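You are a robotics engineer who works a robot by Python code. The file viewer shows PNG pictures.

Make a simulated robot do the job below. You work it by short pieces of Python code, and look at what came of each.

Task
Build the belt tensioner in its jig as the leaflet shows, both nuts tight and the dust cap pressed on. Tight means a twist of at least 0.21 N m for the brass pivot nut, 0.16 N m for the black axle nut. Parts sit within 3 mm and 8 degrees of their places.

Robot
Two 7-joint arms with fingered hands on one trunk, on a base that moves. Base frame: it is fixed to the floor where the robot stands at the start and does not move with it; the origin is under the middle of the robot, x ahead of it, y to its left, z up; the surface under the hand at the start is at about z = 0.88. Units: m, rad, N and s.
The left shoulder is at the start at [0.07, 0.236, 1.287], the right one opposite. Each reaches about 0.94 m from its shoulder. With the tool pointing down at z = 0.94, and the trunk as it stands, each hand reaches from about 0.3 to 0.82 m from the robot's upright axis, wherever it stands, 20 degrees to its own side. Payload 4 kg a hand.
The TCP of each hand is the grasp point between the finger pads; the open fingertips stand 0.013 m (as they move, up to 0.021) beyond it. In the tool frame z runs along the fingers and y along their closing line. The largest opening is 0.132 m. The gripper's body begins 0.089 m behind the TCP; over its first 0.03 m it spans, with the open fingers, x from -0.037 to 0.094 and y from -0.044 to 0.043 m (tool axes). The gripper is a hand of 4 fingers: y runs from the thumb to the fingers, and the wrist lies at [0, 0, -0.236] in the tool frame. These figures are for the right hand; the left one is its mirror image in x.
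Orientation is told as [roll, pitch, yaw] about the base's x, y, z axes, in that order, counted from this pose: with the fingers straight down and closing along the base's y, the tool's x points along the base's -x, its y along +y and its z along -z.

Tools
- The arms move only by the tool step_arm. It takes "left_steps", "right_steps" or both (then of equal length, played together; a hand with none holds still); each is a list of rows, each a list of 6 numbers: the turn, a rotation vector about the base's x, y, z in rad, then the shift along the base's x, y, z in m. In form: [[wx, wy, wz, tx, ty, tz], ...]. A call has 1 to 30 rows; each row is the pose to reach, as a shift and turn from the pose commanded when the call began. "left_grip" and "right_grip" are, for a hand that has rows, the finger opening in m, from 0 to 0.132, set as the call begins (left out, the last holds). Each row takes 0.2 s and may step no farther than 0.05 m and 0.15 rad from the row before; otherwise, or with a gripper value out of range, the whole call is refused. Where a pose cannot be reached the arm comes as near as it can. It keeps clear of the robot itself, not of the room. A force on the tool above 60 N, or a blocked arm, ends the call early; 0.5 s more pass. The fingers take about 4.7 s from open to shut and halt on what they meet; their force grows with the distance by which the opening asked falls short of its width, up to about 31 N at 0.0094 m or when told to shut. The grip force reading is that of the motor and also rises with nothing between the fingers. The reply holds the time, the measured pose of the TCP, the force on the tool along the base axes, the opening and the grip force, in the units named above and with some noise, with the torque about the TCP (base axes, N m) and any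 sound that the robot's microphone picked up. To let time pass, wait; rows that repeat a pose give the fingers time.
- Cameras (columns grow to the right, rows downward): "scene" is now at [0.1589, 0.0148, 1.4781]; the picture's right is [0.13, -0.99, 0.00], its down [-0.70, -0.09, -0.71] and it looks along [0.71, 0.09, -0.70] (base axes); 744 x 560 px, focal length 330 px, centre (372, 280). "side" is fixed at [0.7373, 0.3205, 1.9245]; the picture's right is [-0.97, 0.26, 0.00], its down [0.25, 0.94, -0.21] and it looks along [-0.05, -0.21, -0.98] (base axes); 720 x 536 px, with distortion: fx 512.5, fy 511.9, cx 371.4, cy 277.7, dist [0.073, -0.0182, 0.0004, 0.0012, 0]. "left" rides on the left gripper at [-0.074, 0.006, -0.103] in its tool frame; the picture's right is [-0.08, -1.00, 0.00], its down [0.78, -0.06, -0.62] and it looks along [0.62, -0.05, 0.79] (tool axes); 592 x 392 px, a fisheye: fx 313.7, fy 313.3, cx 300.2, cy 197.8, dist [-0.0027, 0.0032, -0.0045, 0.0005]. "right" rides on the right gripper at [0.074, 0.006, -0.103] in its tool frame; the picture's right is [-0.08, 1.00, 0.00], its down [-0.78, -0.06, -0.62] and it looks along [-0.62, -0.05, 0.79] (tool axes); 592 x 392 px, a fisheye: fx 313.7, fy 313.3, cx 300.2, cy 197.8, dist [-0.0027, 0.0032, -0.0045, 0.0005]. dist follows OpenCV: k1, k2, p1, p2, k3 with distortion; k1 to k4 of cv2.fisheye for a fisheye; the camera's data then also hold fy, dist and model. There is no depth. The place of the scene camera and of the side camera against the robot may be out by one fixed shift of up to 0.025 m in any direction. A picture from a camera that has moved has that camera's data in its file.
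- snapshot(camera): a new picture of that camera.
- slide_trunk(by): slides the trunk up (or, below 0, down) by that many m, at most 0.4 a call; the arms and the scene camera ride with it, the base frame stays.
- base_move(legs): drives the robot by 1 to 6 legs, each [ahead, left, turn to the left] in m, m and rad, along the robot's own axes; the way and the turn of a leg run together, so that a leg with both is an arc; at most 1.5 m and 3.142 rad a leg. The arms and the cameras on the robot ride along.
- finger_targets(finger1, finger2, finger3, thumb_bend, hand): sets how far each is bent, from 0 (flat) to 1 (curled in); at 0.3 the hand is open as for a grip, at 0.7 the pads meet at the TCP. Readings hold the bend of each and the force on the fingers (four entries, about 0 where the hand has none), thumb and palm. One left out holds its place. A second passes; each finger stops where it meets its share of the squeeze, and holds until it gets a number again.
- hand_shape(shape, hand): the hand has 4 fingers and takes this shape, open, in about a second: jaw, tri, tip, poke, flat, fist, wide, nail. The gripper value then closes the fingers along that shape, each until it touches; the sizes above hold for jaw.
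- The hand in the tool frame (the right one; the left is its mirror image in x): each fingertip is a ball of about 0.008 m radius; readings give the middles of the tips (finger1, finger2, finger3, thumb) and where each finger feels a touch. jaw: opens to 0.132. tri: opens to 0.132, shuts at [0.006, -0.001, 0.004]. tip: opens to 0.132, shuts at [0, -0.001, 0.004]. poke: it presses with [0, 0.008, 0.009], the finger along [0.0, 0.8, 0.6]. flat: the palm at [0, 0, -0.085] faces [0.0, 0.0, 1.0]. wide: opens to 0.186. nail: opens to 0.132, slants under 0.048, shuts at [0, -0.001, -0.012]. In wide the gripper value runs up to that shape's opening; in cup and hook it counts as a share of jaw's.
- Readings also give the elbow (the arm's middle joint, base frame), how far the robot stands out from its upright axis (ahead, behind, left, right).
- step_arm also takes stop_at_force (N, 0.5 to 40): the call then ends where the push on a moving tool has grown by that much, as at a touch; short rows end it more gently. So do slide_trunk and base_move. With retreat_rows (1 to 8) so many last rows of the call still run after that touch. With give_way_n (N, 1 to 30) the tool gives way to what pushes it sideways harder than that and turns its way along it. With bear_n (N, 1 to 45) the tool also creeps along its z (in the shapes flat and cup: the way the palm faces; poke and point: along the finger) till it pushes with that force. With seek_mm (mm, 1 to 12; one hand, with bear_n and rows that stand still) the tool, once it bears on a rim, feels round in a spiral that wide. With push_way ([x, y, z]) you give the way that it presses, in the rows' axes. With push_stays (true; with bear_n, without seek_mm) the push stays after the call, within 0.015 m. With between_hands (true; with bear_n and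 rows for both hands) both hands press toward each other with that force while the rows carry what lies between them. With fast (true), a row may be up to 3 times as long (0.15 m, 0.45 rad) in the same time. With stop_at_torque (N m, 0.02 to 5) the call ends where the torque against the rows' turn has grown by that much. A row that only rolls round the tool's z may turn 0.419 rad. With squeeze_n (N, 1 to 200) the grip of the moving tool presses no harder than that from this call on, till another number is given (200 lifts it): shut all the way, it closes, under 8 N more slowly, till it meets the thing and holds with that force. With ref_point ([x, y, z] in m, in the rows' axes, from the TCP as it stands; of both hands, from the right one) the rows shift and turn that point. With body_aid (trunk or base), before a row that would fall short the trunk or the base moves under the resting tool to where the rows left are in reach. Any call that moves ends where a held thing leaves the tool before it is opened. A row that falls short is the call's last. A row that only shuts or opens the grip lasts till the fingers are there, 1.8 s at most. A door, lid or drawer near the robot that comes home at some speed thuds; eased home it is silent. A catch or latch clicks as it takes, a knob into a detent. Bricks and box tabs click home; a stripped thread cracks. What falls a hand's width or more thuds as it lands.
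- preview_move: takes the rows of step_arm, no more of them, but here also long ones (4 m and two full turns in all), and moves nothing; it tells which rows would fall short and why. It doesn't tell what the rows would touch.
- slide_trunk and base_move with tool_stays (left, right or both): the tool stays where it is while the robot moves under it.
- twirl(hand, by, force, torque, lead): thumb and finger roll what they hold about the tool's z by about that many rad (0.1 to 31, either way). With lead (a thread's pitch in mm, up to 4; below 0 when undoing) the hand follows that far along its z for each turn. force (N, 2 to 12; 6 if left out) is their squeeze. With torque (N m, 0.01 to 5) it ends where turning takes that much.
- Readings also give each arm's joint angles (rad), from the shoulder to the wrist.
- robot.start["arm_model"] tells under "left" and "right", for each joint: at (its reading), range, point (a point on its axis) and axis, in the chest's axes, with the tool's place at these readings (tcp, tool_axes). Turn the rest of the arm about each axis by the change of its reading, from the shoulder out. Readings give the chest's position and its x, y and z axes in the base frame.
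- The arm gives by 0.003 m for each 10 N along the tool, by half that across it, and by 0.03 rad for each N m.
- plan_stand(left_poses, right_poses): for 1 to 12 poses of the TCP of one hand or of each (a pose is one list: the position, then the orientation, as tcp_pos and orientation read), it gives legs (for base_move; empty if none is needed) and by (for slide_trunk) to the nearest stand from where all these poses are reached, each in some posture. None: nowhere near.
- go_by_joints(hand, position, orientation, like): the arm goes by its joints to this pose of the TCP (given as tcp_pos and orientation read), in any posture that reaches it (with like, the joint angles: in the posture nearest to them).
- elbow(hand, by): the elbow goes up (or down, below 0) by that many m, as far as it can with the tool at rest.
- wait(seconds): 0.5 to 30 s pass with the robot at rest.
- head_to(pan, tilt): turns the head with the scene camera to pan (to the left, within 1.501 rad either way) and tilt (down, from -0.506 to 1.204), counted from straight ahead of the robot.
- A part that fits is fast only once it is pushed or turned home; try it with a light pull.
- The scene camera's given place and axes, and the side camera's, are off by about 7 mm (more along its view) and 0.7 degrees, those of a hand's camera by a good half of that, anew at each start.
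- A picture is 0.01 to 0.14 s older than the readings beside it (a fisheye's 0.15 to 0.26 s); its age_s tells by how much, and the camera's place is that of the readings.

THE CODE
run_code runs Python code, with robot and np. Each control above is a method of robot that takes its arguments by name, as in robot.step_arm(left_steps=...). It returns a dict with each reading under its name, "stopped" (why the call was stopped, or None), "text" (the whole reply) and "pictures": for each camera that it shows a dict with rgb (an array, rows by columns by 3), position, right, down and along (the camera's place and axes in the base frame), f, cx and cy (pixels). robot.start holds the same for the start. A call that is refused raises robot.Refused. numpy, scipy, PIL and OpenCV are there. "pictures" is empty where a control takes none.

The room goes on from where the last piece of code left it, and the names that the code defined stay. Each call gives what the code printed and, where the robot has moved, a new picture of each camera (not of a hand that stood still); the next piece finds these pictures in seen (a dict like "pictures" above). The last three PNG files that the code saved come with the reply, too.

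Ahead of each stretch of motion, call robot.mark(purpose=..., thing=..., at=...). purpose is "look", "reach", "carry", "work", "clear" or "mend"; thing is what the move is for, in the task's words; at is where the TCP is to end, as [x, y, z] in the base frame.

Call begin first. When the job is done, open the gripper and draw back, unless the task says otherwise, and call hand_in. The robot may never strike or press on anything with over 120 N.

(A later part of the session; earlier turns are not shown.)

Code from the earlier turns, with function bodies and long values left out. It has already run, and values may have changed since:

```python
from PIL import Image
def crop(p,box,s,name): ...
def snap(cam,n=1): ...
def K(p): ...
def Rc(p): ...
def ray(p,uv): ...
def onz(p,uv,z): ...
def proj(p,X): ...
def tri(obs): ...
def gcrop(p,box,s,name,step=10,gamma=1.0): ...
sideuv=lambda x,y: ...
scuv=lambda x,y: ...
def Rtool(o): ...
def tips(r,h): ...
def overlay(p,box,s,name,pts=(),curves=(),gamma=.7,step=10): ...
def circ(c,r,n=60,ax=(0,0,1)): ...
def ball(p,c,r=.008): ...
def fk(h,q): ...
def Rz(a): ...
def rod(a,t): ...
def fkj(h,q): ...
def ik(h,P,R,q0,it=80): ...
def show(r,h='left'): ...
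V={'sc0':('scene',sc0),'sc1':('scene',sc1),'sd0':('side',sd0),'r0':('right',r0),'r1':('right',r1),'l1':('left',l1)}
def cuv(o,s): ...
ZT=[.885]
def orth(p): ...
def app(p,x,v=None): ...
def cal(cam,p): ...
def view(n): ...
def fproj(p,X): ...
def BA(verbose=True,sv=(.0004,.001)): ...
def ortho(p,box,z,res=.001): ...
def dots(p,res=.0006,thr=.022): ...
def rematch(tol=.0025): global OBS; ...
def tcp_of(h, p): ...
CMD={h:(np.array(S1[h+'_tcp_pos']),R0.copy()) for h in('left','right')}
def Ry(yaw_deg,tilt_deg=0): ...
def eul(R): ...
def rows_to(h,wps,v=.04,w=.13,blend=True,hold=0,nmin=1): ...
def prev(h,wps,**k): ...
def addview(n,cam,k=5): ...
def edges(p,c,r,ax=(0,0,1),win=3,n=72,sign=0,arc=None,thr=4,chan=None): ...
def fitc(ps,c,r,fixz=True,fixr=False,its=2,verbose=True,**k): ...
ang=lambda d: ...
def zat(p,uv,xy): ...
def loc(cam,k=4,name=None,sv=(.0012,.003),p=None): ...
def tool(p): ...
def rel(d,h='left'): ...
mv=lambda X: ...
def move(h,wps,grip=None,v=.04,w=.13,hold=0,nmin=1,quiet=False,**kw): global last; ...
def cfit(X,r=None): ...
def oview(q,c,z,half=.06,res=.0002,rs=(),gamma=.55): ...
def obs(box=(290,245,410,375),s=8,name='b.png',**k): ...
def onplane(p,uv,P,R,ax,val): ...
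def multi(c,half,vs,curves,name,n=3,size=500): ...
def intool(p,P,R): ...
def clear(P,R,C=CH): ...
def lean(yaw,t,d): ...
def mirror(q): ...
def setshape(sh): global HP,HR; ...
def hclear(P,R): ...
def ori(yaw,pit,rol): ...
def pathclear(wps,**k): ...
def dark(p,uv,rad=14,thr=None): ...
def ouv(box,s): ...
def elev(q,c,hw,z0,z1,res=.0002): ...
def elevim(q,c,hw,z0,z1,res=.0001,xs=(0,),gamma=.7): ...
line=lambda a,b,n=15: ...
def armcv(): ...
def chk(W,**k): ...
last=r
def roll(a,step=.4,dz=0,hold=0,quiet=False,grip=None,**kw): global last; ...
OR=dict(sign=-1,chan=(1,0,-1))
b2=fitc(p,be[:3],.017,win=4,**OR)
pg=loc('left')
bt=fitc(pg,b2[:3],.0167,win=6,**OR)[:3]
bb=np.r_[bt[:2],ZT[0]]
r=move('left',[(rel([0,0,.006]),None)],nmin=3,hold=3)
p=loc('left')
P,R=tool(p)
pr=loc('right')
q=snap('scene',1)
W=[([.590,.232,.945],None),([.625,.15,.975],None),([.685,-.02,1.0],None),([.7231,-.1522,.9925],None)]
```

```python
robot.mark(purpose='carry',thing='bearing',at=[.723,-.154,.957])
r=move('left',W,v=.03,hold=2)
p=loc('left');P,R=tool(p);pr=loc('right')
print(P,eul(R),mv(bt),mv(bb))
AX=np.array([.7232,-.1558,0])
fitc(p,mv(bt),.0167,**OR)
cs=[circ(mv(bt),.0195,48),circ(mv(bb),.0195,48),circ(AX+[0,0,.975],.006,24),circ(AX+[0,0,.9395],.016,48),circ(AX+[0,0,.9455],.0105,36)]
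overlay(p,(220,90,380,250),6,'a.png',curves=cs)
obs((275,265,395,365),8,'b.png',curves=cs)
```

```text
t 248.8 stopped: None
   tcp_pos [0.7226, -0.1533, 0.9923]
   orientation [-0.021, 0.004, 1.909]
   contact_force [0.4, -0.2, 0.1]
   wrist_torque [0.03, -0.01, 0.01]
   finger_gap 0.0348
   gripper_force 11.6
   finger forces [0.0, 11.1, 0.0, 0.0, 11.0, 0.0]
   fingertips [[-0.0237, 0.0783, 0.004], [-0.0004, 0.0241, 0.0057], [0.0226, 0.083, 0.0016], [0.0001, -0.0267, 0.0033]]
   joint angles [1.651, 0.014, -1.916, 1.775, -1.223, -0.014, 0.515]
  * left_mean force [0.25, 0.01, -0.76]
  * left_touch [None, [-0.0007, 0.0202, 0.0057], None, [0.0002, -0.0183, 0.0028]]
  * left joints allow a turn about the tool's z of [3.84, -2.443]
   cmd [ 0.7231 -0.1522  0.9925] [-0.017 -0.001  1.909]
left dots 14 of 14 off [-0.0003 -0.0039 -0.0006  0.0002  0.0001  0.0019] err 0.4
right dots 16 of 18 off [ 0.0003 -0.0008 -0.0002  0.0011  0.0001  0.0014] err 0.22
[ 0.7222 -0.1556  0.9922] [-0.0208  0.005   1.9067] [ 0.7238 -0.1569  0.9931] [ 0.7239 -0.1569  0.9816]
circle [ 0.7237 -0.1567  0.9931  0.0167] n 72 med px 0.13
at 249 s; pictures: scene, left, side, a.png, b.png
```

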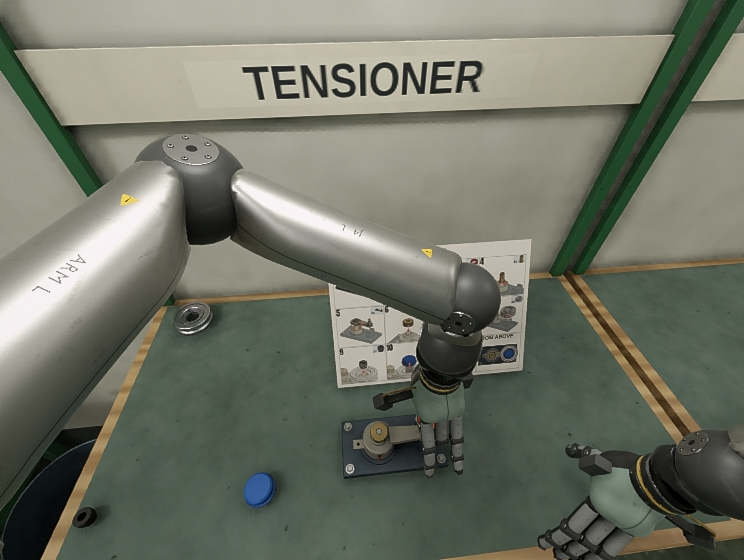

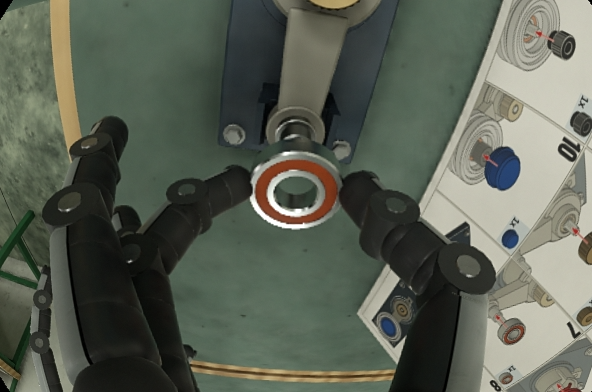

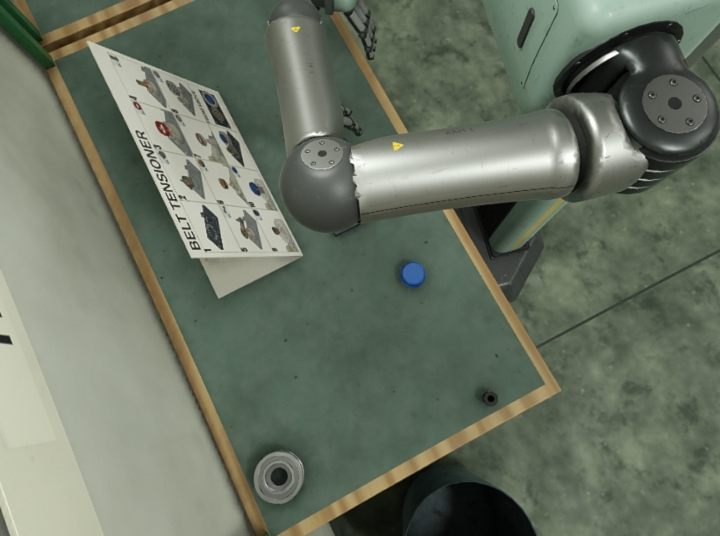

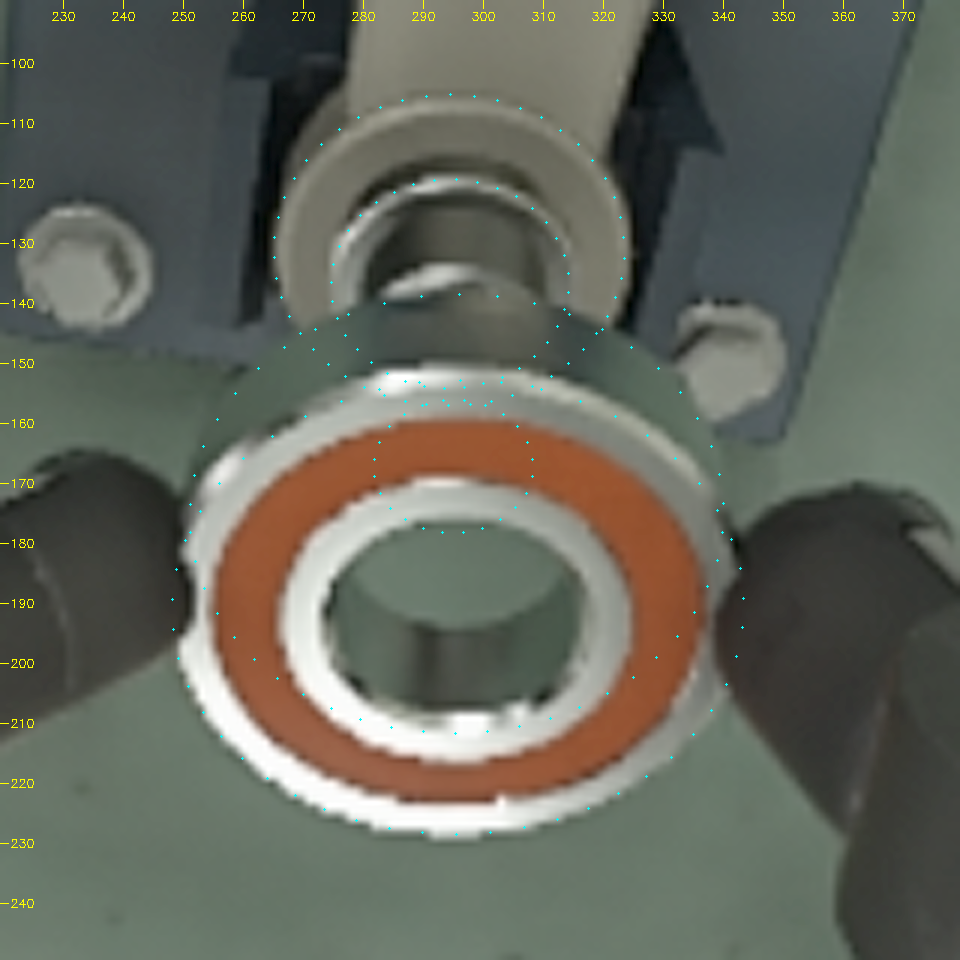

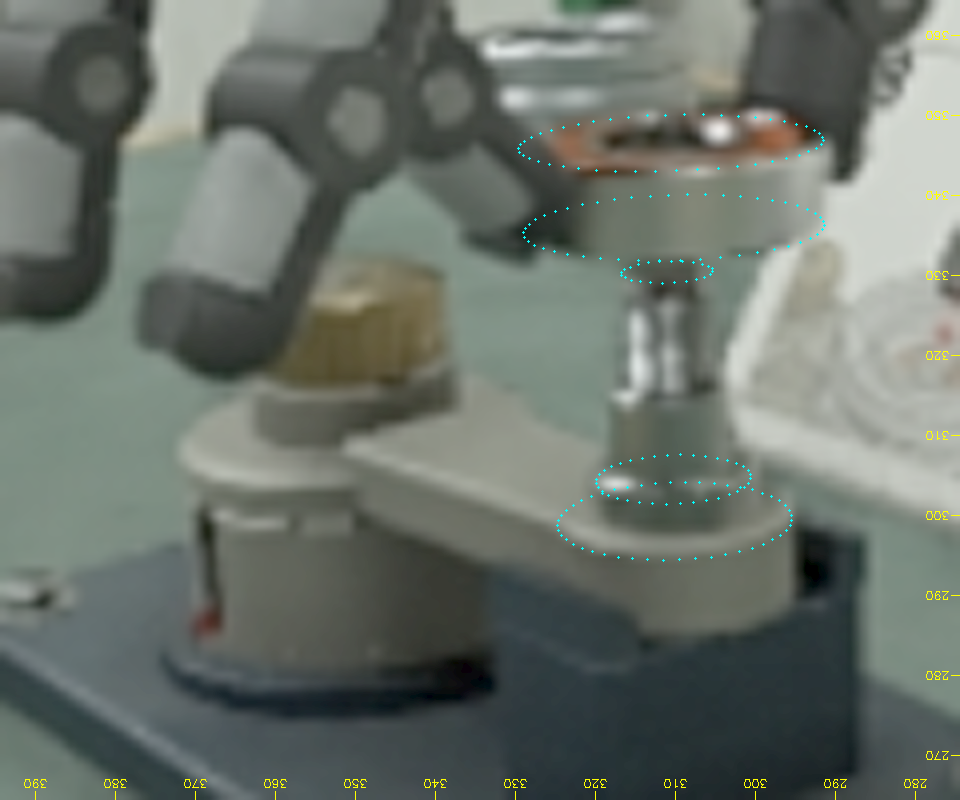

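```python
r=move('left',[(CMD['left'][0]+[-.0005,.0005,-.0205],None)],v=.005,hold=2,stop_at_force=5)
p=loc('left');P,R=tool(p);pr=loc('right')
print(P,eul(R),mv(bt),mv(bb))
fitc(p,mv(bt),.0167,**OR)
cs=[circ(mv(bt),.0195,48),circ(mv(bb),.0195,48),circ(AX+[0,0,.975],.006,24),circ(AX+[0,0,.9395],.016,48),circ(AX+[0,0,.9455],.0105,36)]
overlay(p,(220,110,380,270),6,'a.png',curves=cs)
obs((275,265,395,365),8,'b.png',curves=cs)
```

```text
t 250.6 stopped: None
   tcp_pos [0.7209, -0.1526, 0.9722]
   orientation [-0.023, -0.002, 1.91]
   contact_force [0.1, -0.7, -0.6]
   wrist_torque [0.03, 0.03, -0.03]
   finger_gap 0.0348
   gripper_force 11.7
   finger forces [0.0, 11.1, 0.0, 0.0, 11.1, 0.0]
   fingertips [[-0.0237, 0.0783, 0.004], [-0.0004, 0.0241, 0.0057], [0.0226, 0.083, 0.0016], [0.0001, -0.0267, 0.0033]]
   joint angles [1.632, -0.002, -1.958, 1.754, -1.187, -0.033, 0.508]
  * left_mean force [0.28, -0.41, -0.54]
  * left_touch [None, [0.0003, 0.0203, 0.0045], None, [0.0002, -0.0188, 0.0026]]
  * left joints allow a turn about the tool's z of [3.84, -2.618]
   cmd [ 0.7226 -0.1517  0.972 ] [-0.017 -0.001  1.909]
left dots 15 of 15 off [-0.0001 -0.0026  0.0004  0.0026  0.0005  0.0017] err 0.41
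right dots 15 of 18 off [ 0.0001 -0.0006  0.0001  0.0014  0.0002  0.0017] err 0.15
[ 0.7206 -0.154   0.9727] [-0.0208  0.0034  1.9077] [ 0.7222 -0.1553  0.9736] [ 0.7223 -0.1553  0.9621]
circle [ 0.7221 -0.1551  0.9736  0.0167] n 72 med px 0.15
at 251 s; pictures: scene, left, side, a.png, b.png
```

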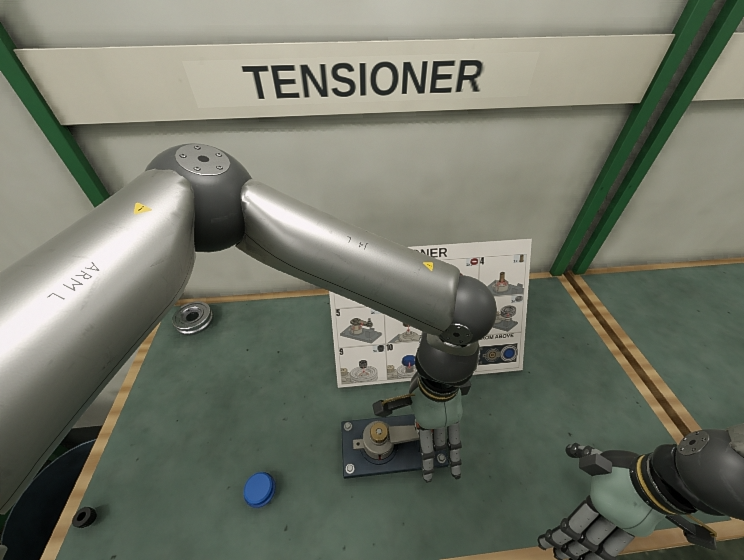

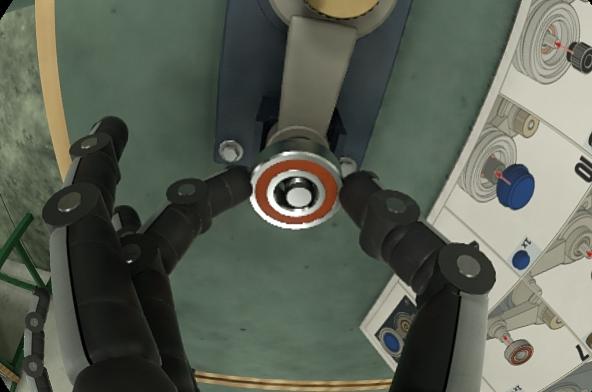

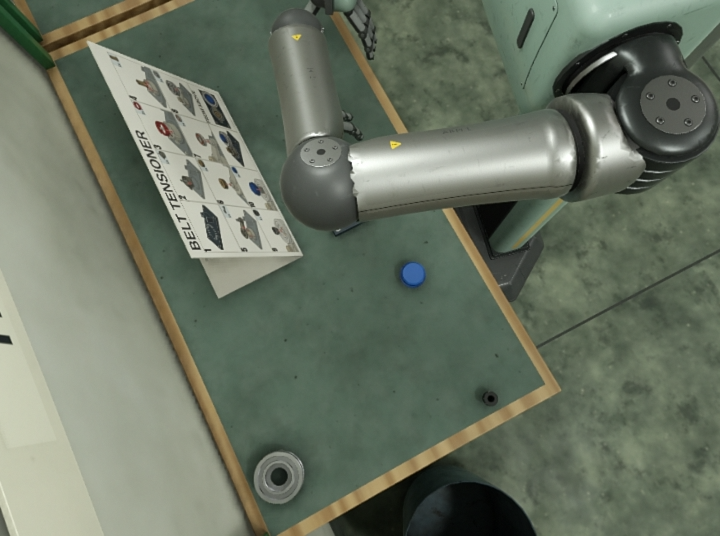

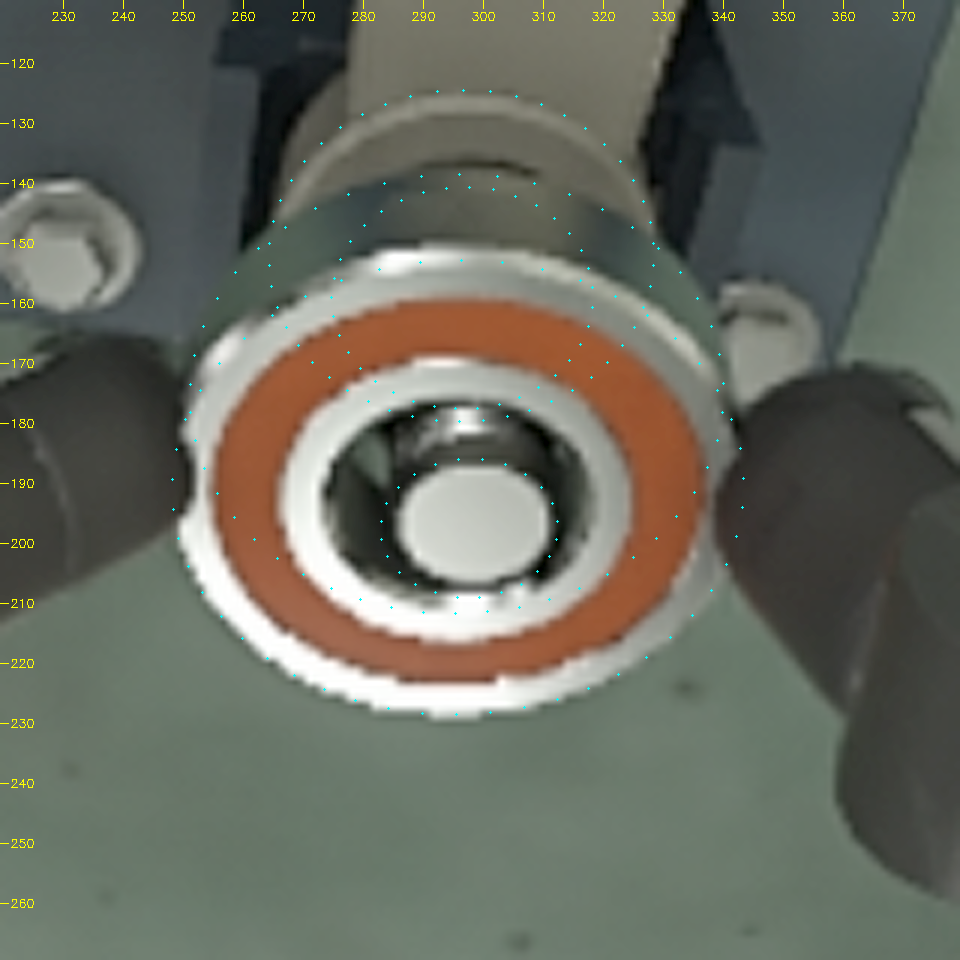

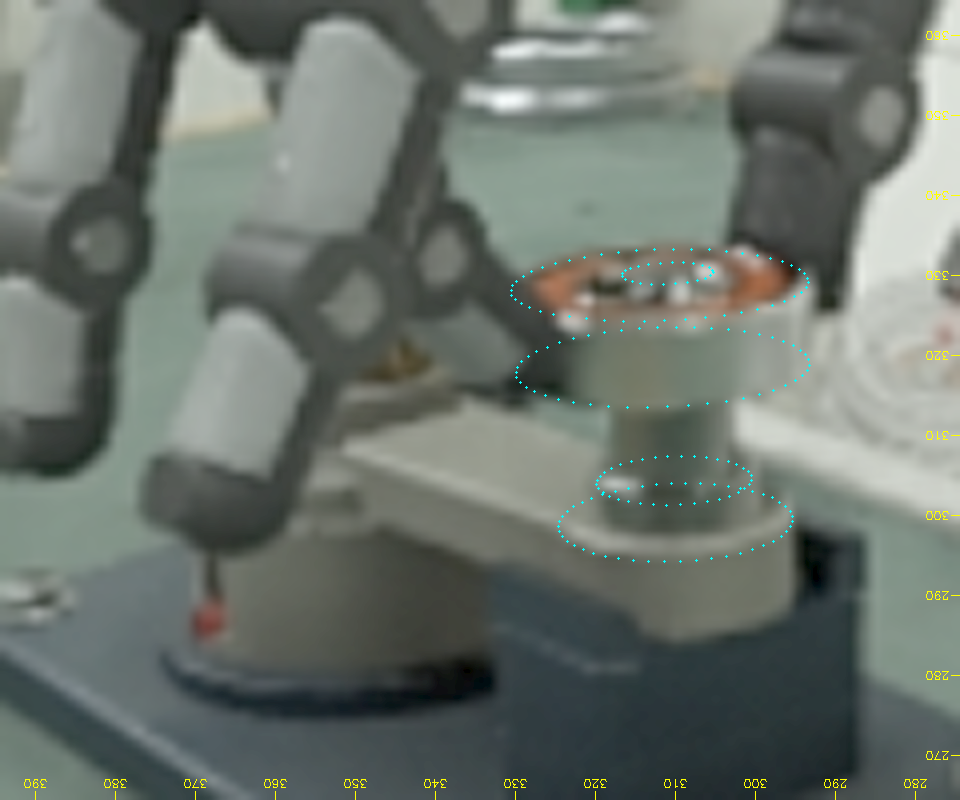

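```python
c0=CMD['left'][0].copy()
r=move('left',[(c0+[.001,-.0004,-.002],None),(c0+[.001,-.0004,-.019],None)],v=.002,hold=2,stop_at_force=5)
p=loc('left');P,R=tool(p);pr=loc('right')
print(P,eul(R),mv(bt),mv(bb))
fitc(p,mv(bt),.0167,**OR)
cs=[circ(mv(bt),.0195,48),circ(mv(bb),.0195,48),circ(AX+[0,0,.975],.006,24),circ(AX+[0,0,.9395],.016,48)]
overlay(p,(220,110,380,270),6,'a.png',curves=cs)
obs((275,265,395,365),8,'b.png',curves=cs)
```

```text
t 253.3 stopped: stopped in row 11 (left hand): the force on the tool changed by as much as was asked; the commanded pose now lies on the row's line, as far along as the tool got
   tcp_pos [0.7223, -0.1538, 0.9583]
   orientation [-0.019, 0.003, 1.91]
   contact_force [0.3, 0.0, 1.4]
   wrist_torque [-0.05, 0.02, 0.0]
   finger_gap 0.035
   gripper_force 11.7
   finger forces [0.0, 11.7, 0.0, 0.0, 12.1, 0.0]
   fingertips [[-0.0237, 0.0783, 0.004], [-0.0004, 0.0241, 0.0057], [0.0226, 0.083, 0.0016], [0.0001, -0.0267, 0.0033]]
   joint angles [1.606, -0.01, -1.977, 1.728, -1.171, -0.051, 0.49]
  * left_touch [None, [0.0002, 0.0206, 0.0044], None, [-0.0006, -0.0187, 0.0036]]
  * left joints allow a turn about the tool's z of [3.84, -2.618]
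   cmd [ 0.7223 -0.1538  0.9583] [-0.019  0.003  1.91 ]
left dots 16 of 16 off [ 0.0001 -0.0025 -0.0001  0.     -0.0007  0.0017] err 0.37
right dots 17 of 18 off [ 0.0004 -0.0004 -0.0001  0.0021 -0.0005  0.0012] err 0.32
[ 0.7215 -0.1546  0.9585] [-0.0218  0.0011  1.9075] [ 0.7231 -0.156   0.9594] [ 0.7232 -0.156   0.9478]
circle [ 0.7232 -0.1561  0.9594  0.0168] n 64 med px 0.12
at 253 s; pictures: scene, left, side, a.png, b.png
```

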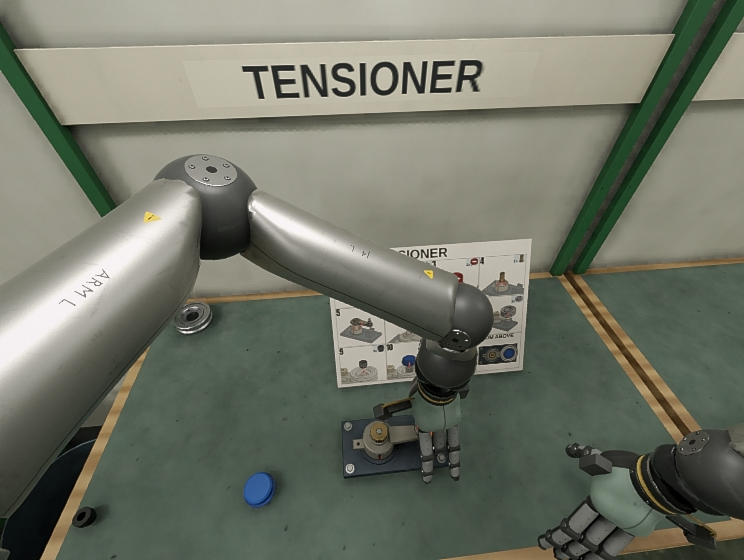

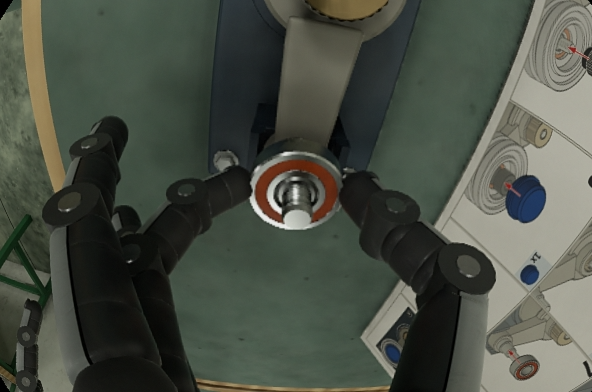

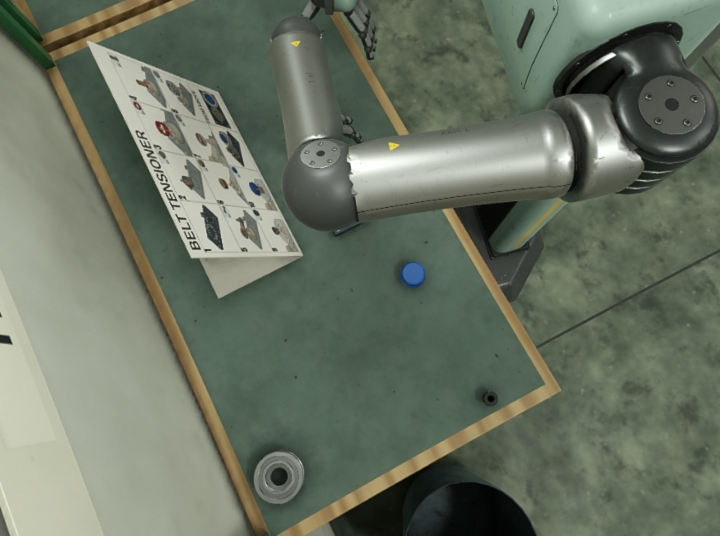

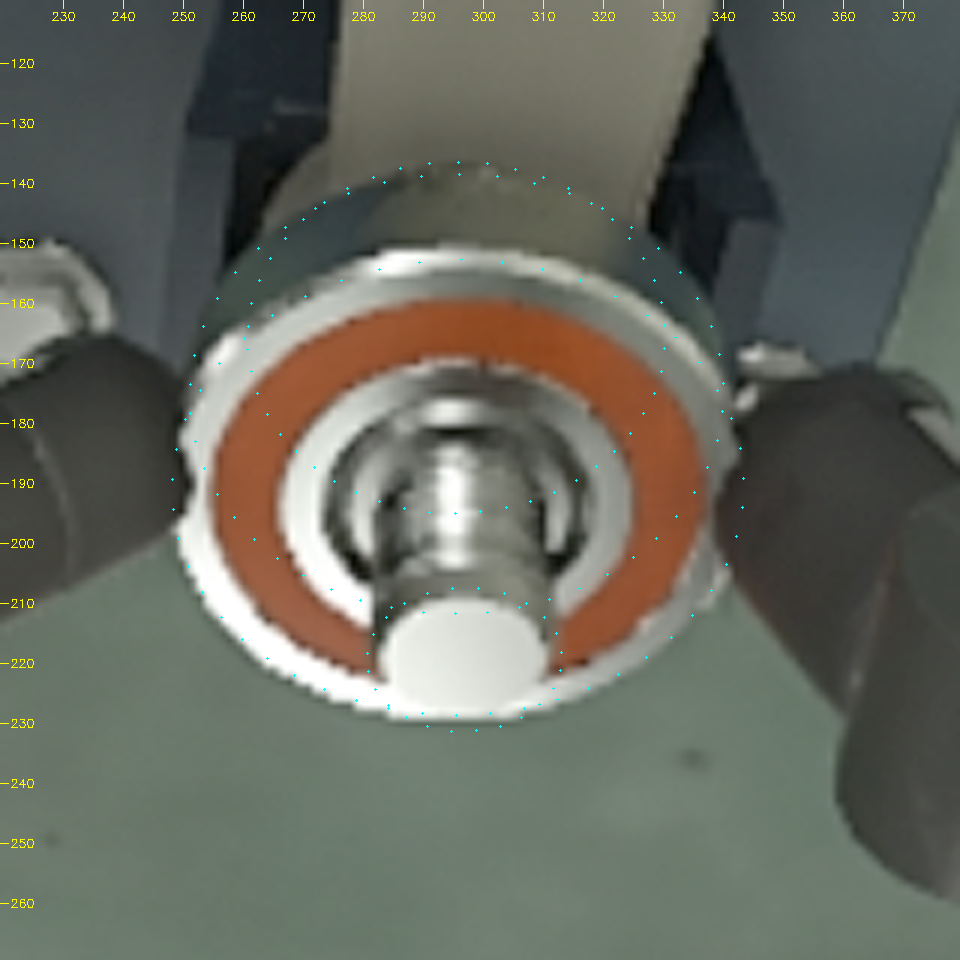

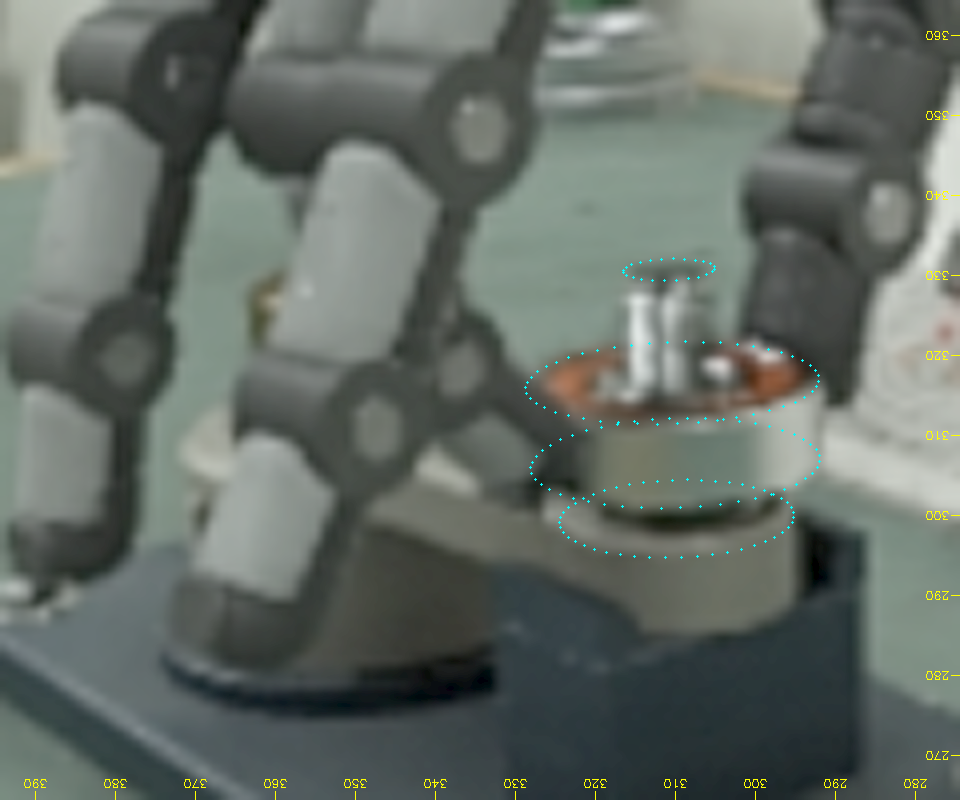

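```python
robot.mark(purpose='work',thing='bearing',at=[.7223,-.1538,.956])
r=move('left',[(CMD['left'][0],None)],nmin=6,bear_n=10)
print(r['text'][:400])
p=loc('left');P,R=tool(p);pr=loc('right')
print(P,eul(R),mv(bt),mv(bb))
x=fitc(p,mv(bt),.0167,fixz=False,fixr=True,**OR)
cs=[circ(mv(bt),.0195,48),circ(mv(bb),.0195,48),circ(AX+[0,0,.975],.006,24),circ(AX+[0,0,.9395],.016,48)]
overlay(p,(220,110,380,270),6,'a.png',curves=cs)
Image.fromarray(elevim(pr,AX,.03,.925,.985,xs=(0,.0195,.0105))).save('b.png')
```

```text
t 254.6 stopped: None
   tcp_pos [0.7222, -0.1533, 0.957]
   orientation [-0.022, 0.004, 1.909]
   contact_force [-1.0, 0.2, 7.9]
   wrist_torque [0.0, 0.04, 0.02]
   finger_gap 0.0361
   gripper_force 14.9
   finger forces [0.0, 14.8, 0.1, 0.1, 14.7, 0.0]
   fingertips [[-0.0237, 0.0783, 0.004], [-0.0001, 0.0255, 0.0036], [0.0226, 0.083, 0.0016], [0.0001, -0.0267, 0.0033]]
   joint angles [1.602, -0.009, -1.979, 1.724, -1.168, -0.054, 0.487]
  * left_mean force [-0.07, -0.06, 6.88]
  * left_touch [None, [0.0004, 0.0202, 0.0043], None, [0.0003, -0.019, 0.0031]]
  * left joints allow a turn about the tool's z of [3.84, -2.618]
   cmd [ 0.7222 -0.1533  0.957 ] [-0.019  0.003  1.91 ]
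time_s: 254.6
left_tcp_pos: [0.7222, -0.1533, 0.957]
left_orientation: [-0.022, 0.004, 1.909]
left_contact_force: [-1.0, 0.2, 7.9]
left_mean force: [-0.07, -0.06, 6.88]
left_wrist_torque: [0.0, 0.04, 0.02]
left_finger_gap: 0.0361
left_gripper_force: 14.9
left_shape: tip
left_bend: [0.26, 0.6, 0.19, 0.6]
left_finger forces: [0.0, 14.8, 0.1, 0.1, 14.7, 0.0]
left_fingertips: [[-0.0237, 0.0783, 0.004]
left dots 15 of 15 off [-0.0017 -0.0015  0.0002  0.0001 -0.0018  0.0007] err 0.36
right dots 16 of 17 off [ 0.0003 -0.0005 -0.0001  0.0015  0.0002  0.0014] err 0.22
[ 0.7216 -0.1546  0.957 ] [-0.0213  0.0036  1.9084] [ 0.7233 -0.156   0.9579] [ 0.7233 -0.156   0.9463]
circle [ 0.7232 -0.1559  0.9595  0.0167] n 63 med px 0.13
right is [ 0.9124 -0.4094  0.    ]
at 255 s; pictures: scene, side, a.png, b.png
```

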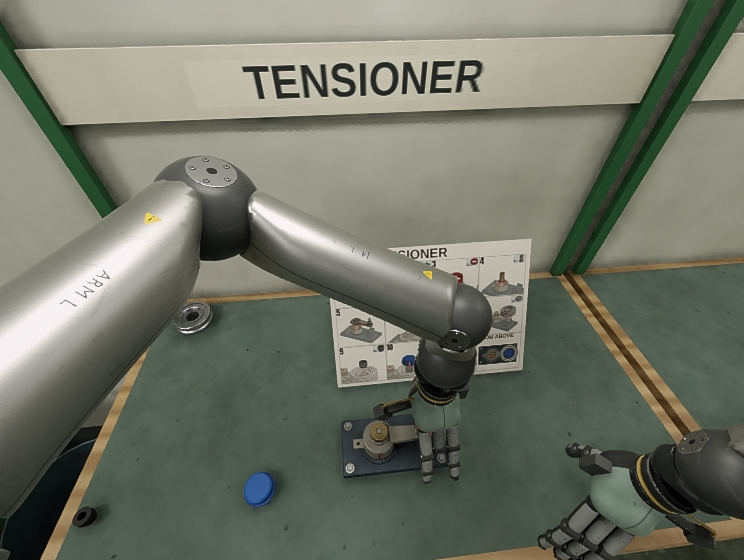

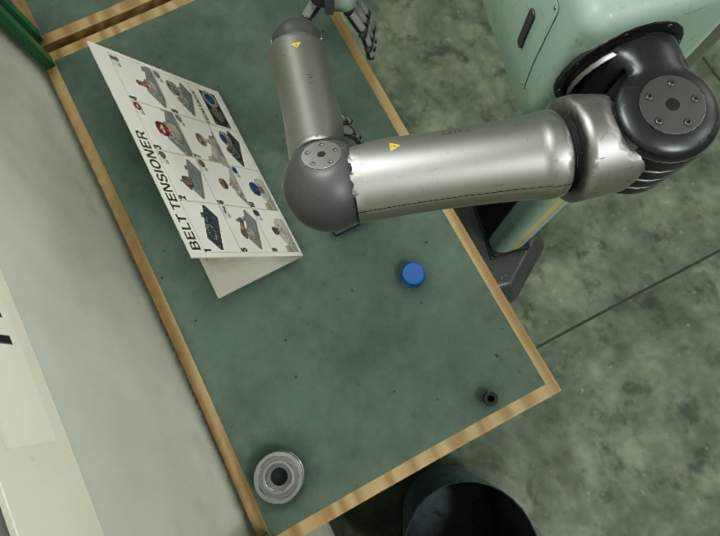

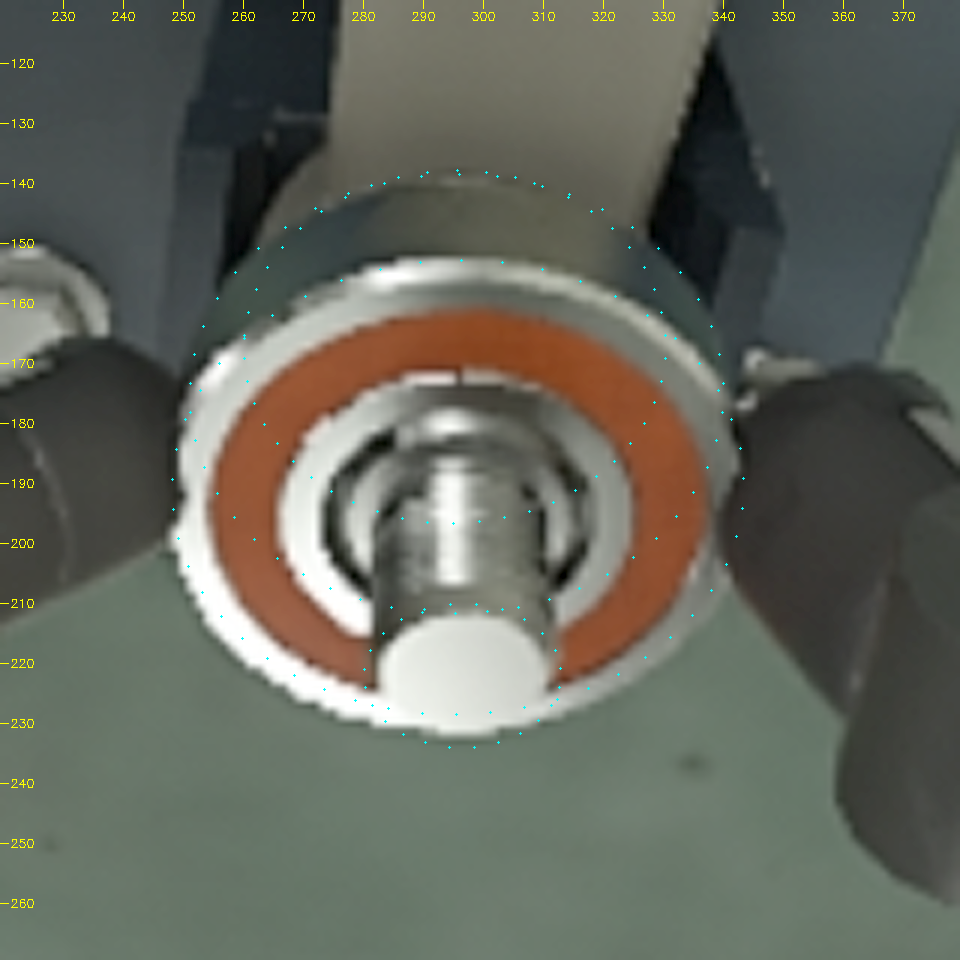

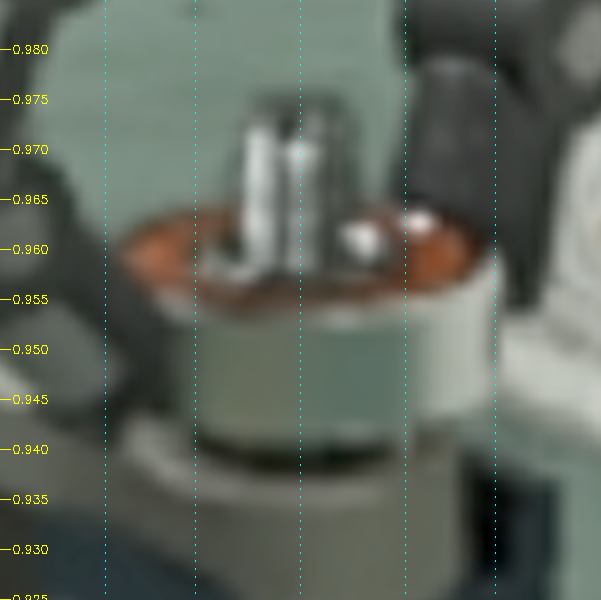

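```python
print(list(V.keys()))
ims=[]
for n in ['r3','l10']:
    q=view(n);print(n,q['position'])
    ims.append(elevim(q,AX,.025,.925,.985,xs=(0,.0085,.0105)))
ims.append(elevim(pr,AX,.025,.925,.985,xs=(0,.0085,.0105)))
Image.fromarray(np.concatenate(ims,1)).save('a.png')
```

```text
['sc0', 'sc1', 'sd0', 'r0', 'r1', 'l1', 'l2', 'r2', 'l4', 'r3', 'lg', 'l7', 'l8', 'l10', 'l11', 'l12']
r3 [ 0.5894 -0.4547  1.0579]
right is [ 0.9127 -0.4086  0.    ]
l10 [0.9799 0.2139 1.018 ]
right is [-0.8215  0.5703  0.    ]
right is [ 0.9124 -0.4094  0.    ]
at 255 s; pictures: a.png
```

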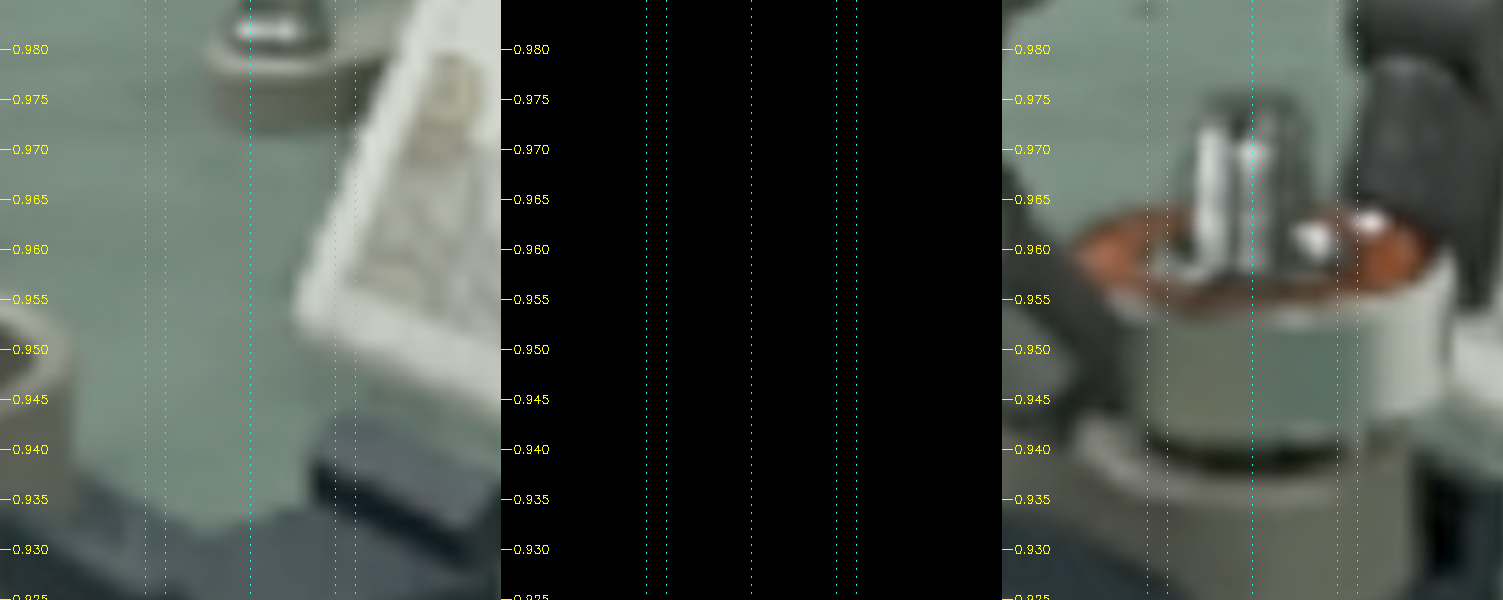

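```python
PU=np.array([.9495,.4343,.9135])
for n in V:
    q=view(n);u=fproj(q,PU)[0];print(n,q['position'],u,np.linalg.norm(q['position']-PU).round(3))
multi(PU,.06,['sd0','sc1','r1','l7','l8','l10'],[circ(PU,.045,60),circ(PU*[1,1,0]+[0,0,ZT[0]],.045,60)],'a.png')
```

```text
sc0 [0.1637 0.012  1.4669] [262.5045 215.1839] 1.05
sc1 [ 0.4759 -0.0875  1.5668] [190.929  314.5977] 0.961
sd0 [0.7355 0.3254 1.9242] [278.8787 475.8787] 1.039
r0 [ 0.3964 -0.1048  1.2934] [534.8807 266.4994] 0.861
r1 [ 0.7078 -0.2037  1.3933] [586.206  136.3428] 0.834
l1 [0.8019 0.2755 1.3409] [ 181.7651 -109.9503] 0.479
l2 [0.8351 0.427  1.0919] [485.7723 -57.4541] 0.212
r2 [ 0.589  -0.4538  1.0576] [323.5386 360.3344] 0.969
l4 [0.7526 0.289  1.0626] [632.4988 -72.7826] 0.287
r3 [ 0.5894 -0.4547  1.0579] [323.8922 360.0856] 0.97
lg [0.7951 0.3651 1.0028] [661.5164 -30.2118] 0.191
l7 [0.5993 0.4187 1.0377] [398.0967 365.4186] 0.372
l8 [ 0.6307 -0.0629  1.0415] [642.1843 276.451 ] 0.604
l10 [0.9799 0.2139 1.018 ] [-61.0923 -40.6984] 0.246
l11 [0.5591 0.4325 1.0172] [678.3147 204.8475] 0.404
l12 [0.5563 0.3112 1.0167] [713.8605 177.9081] 0.425
at 255 s; pictures: a.png
```

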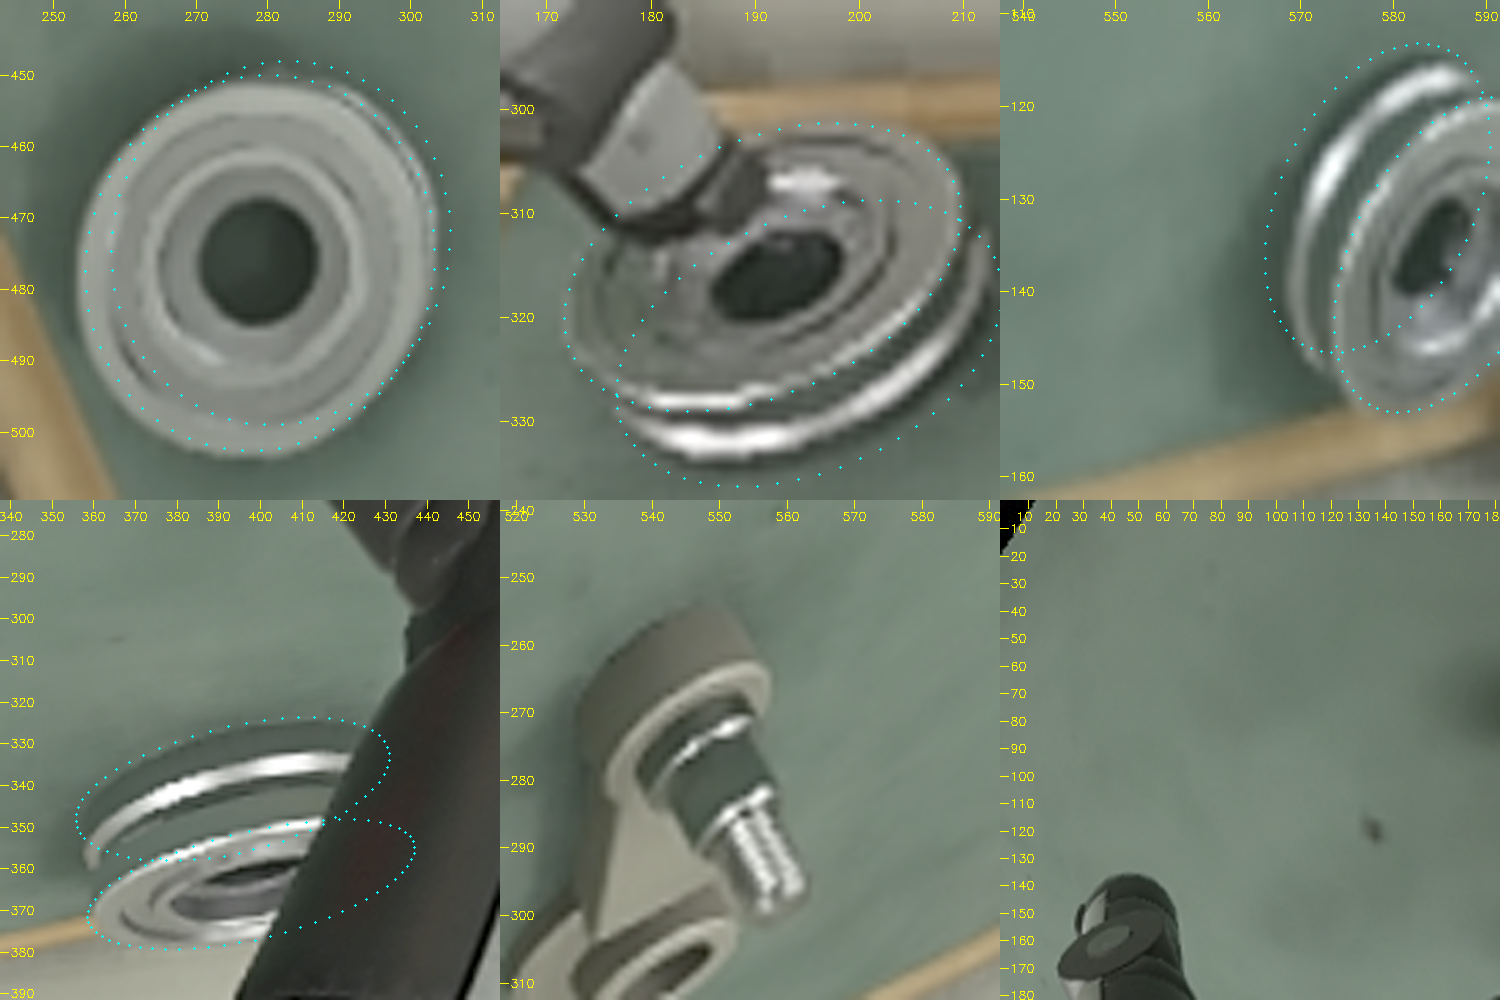

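```python
pr8=loc('right',k=12)
ims=[elevim(view('l7'),PU,.055,.865,.935,res=.00015,xs=(0,.04,.045)),elevim(pr8,PU,.055,.865,.935,res=.00015,xs=(0,.04,.045))]
Image.fromarray(np.concatenate(ims,1)).save('a.png')
sd=loc('side',k=8,name='sd1');sc=loc('scene',k=8,name='sc2')
Image.fromarray(np.concatenate([oview(sd,PU,.9135,.06,.0002,rs=(.045,.02)),oview(sc,PU,.9135,.06,.0002,rs=(.045,.02))],1)).save('b.png')
c=gcrop(p,(460,0,592,260),4,None,gamma=.9);Image.fromarray(c).save('c.png')
```

```text
right dots 16 of 17 off [ 0.0003 -0.0005 -0.0001  0.0015  0.0001  0.0014] err 0.2
right is [ 0.0445 -0.999   0.    ]
right is [ 0.9267 -0.3757  0.    ]
side dots 42 of 50 off [-0.     -0.0001 -0.     -0.0003  0.0004  0.    ] err 0.17
scene dots 50 of 71 off [ 0.     -0.0001 -0.      0.0002  0.0003  0.0002] err 0.22
at 255 s; pictures: a.png, b.png, c.png
```

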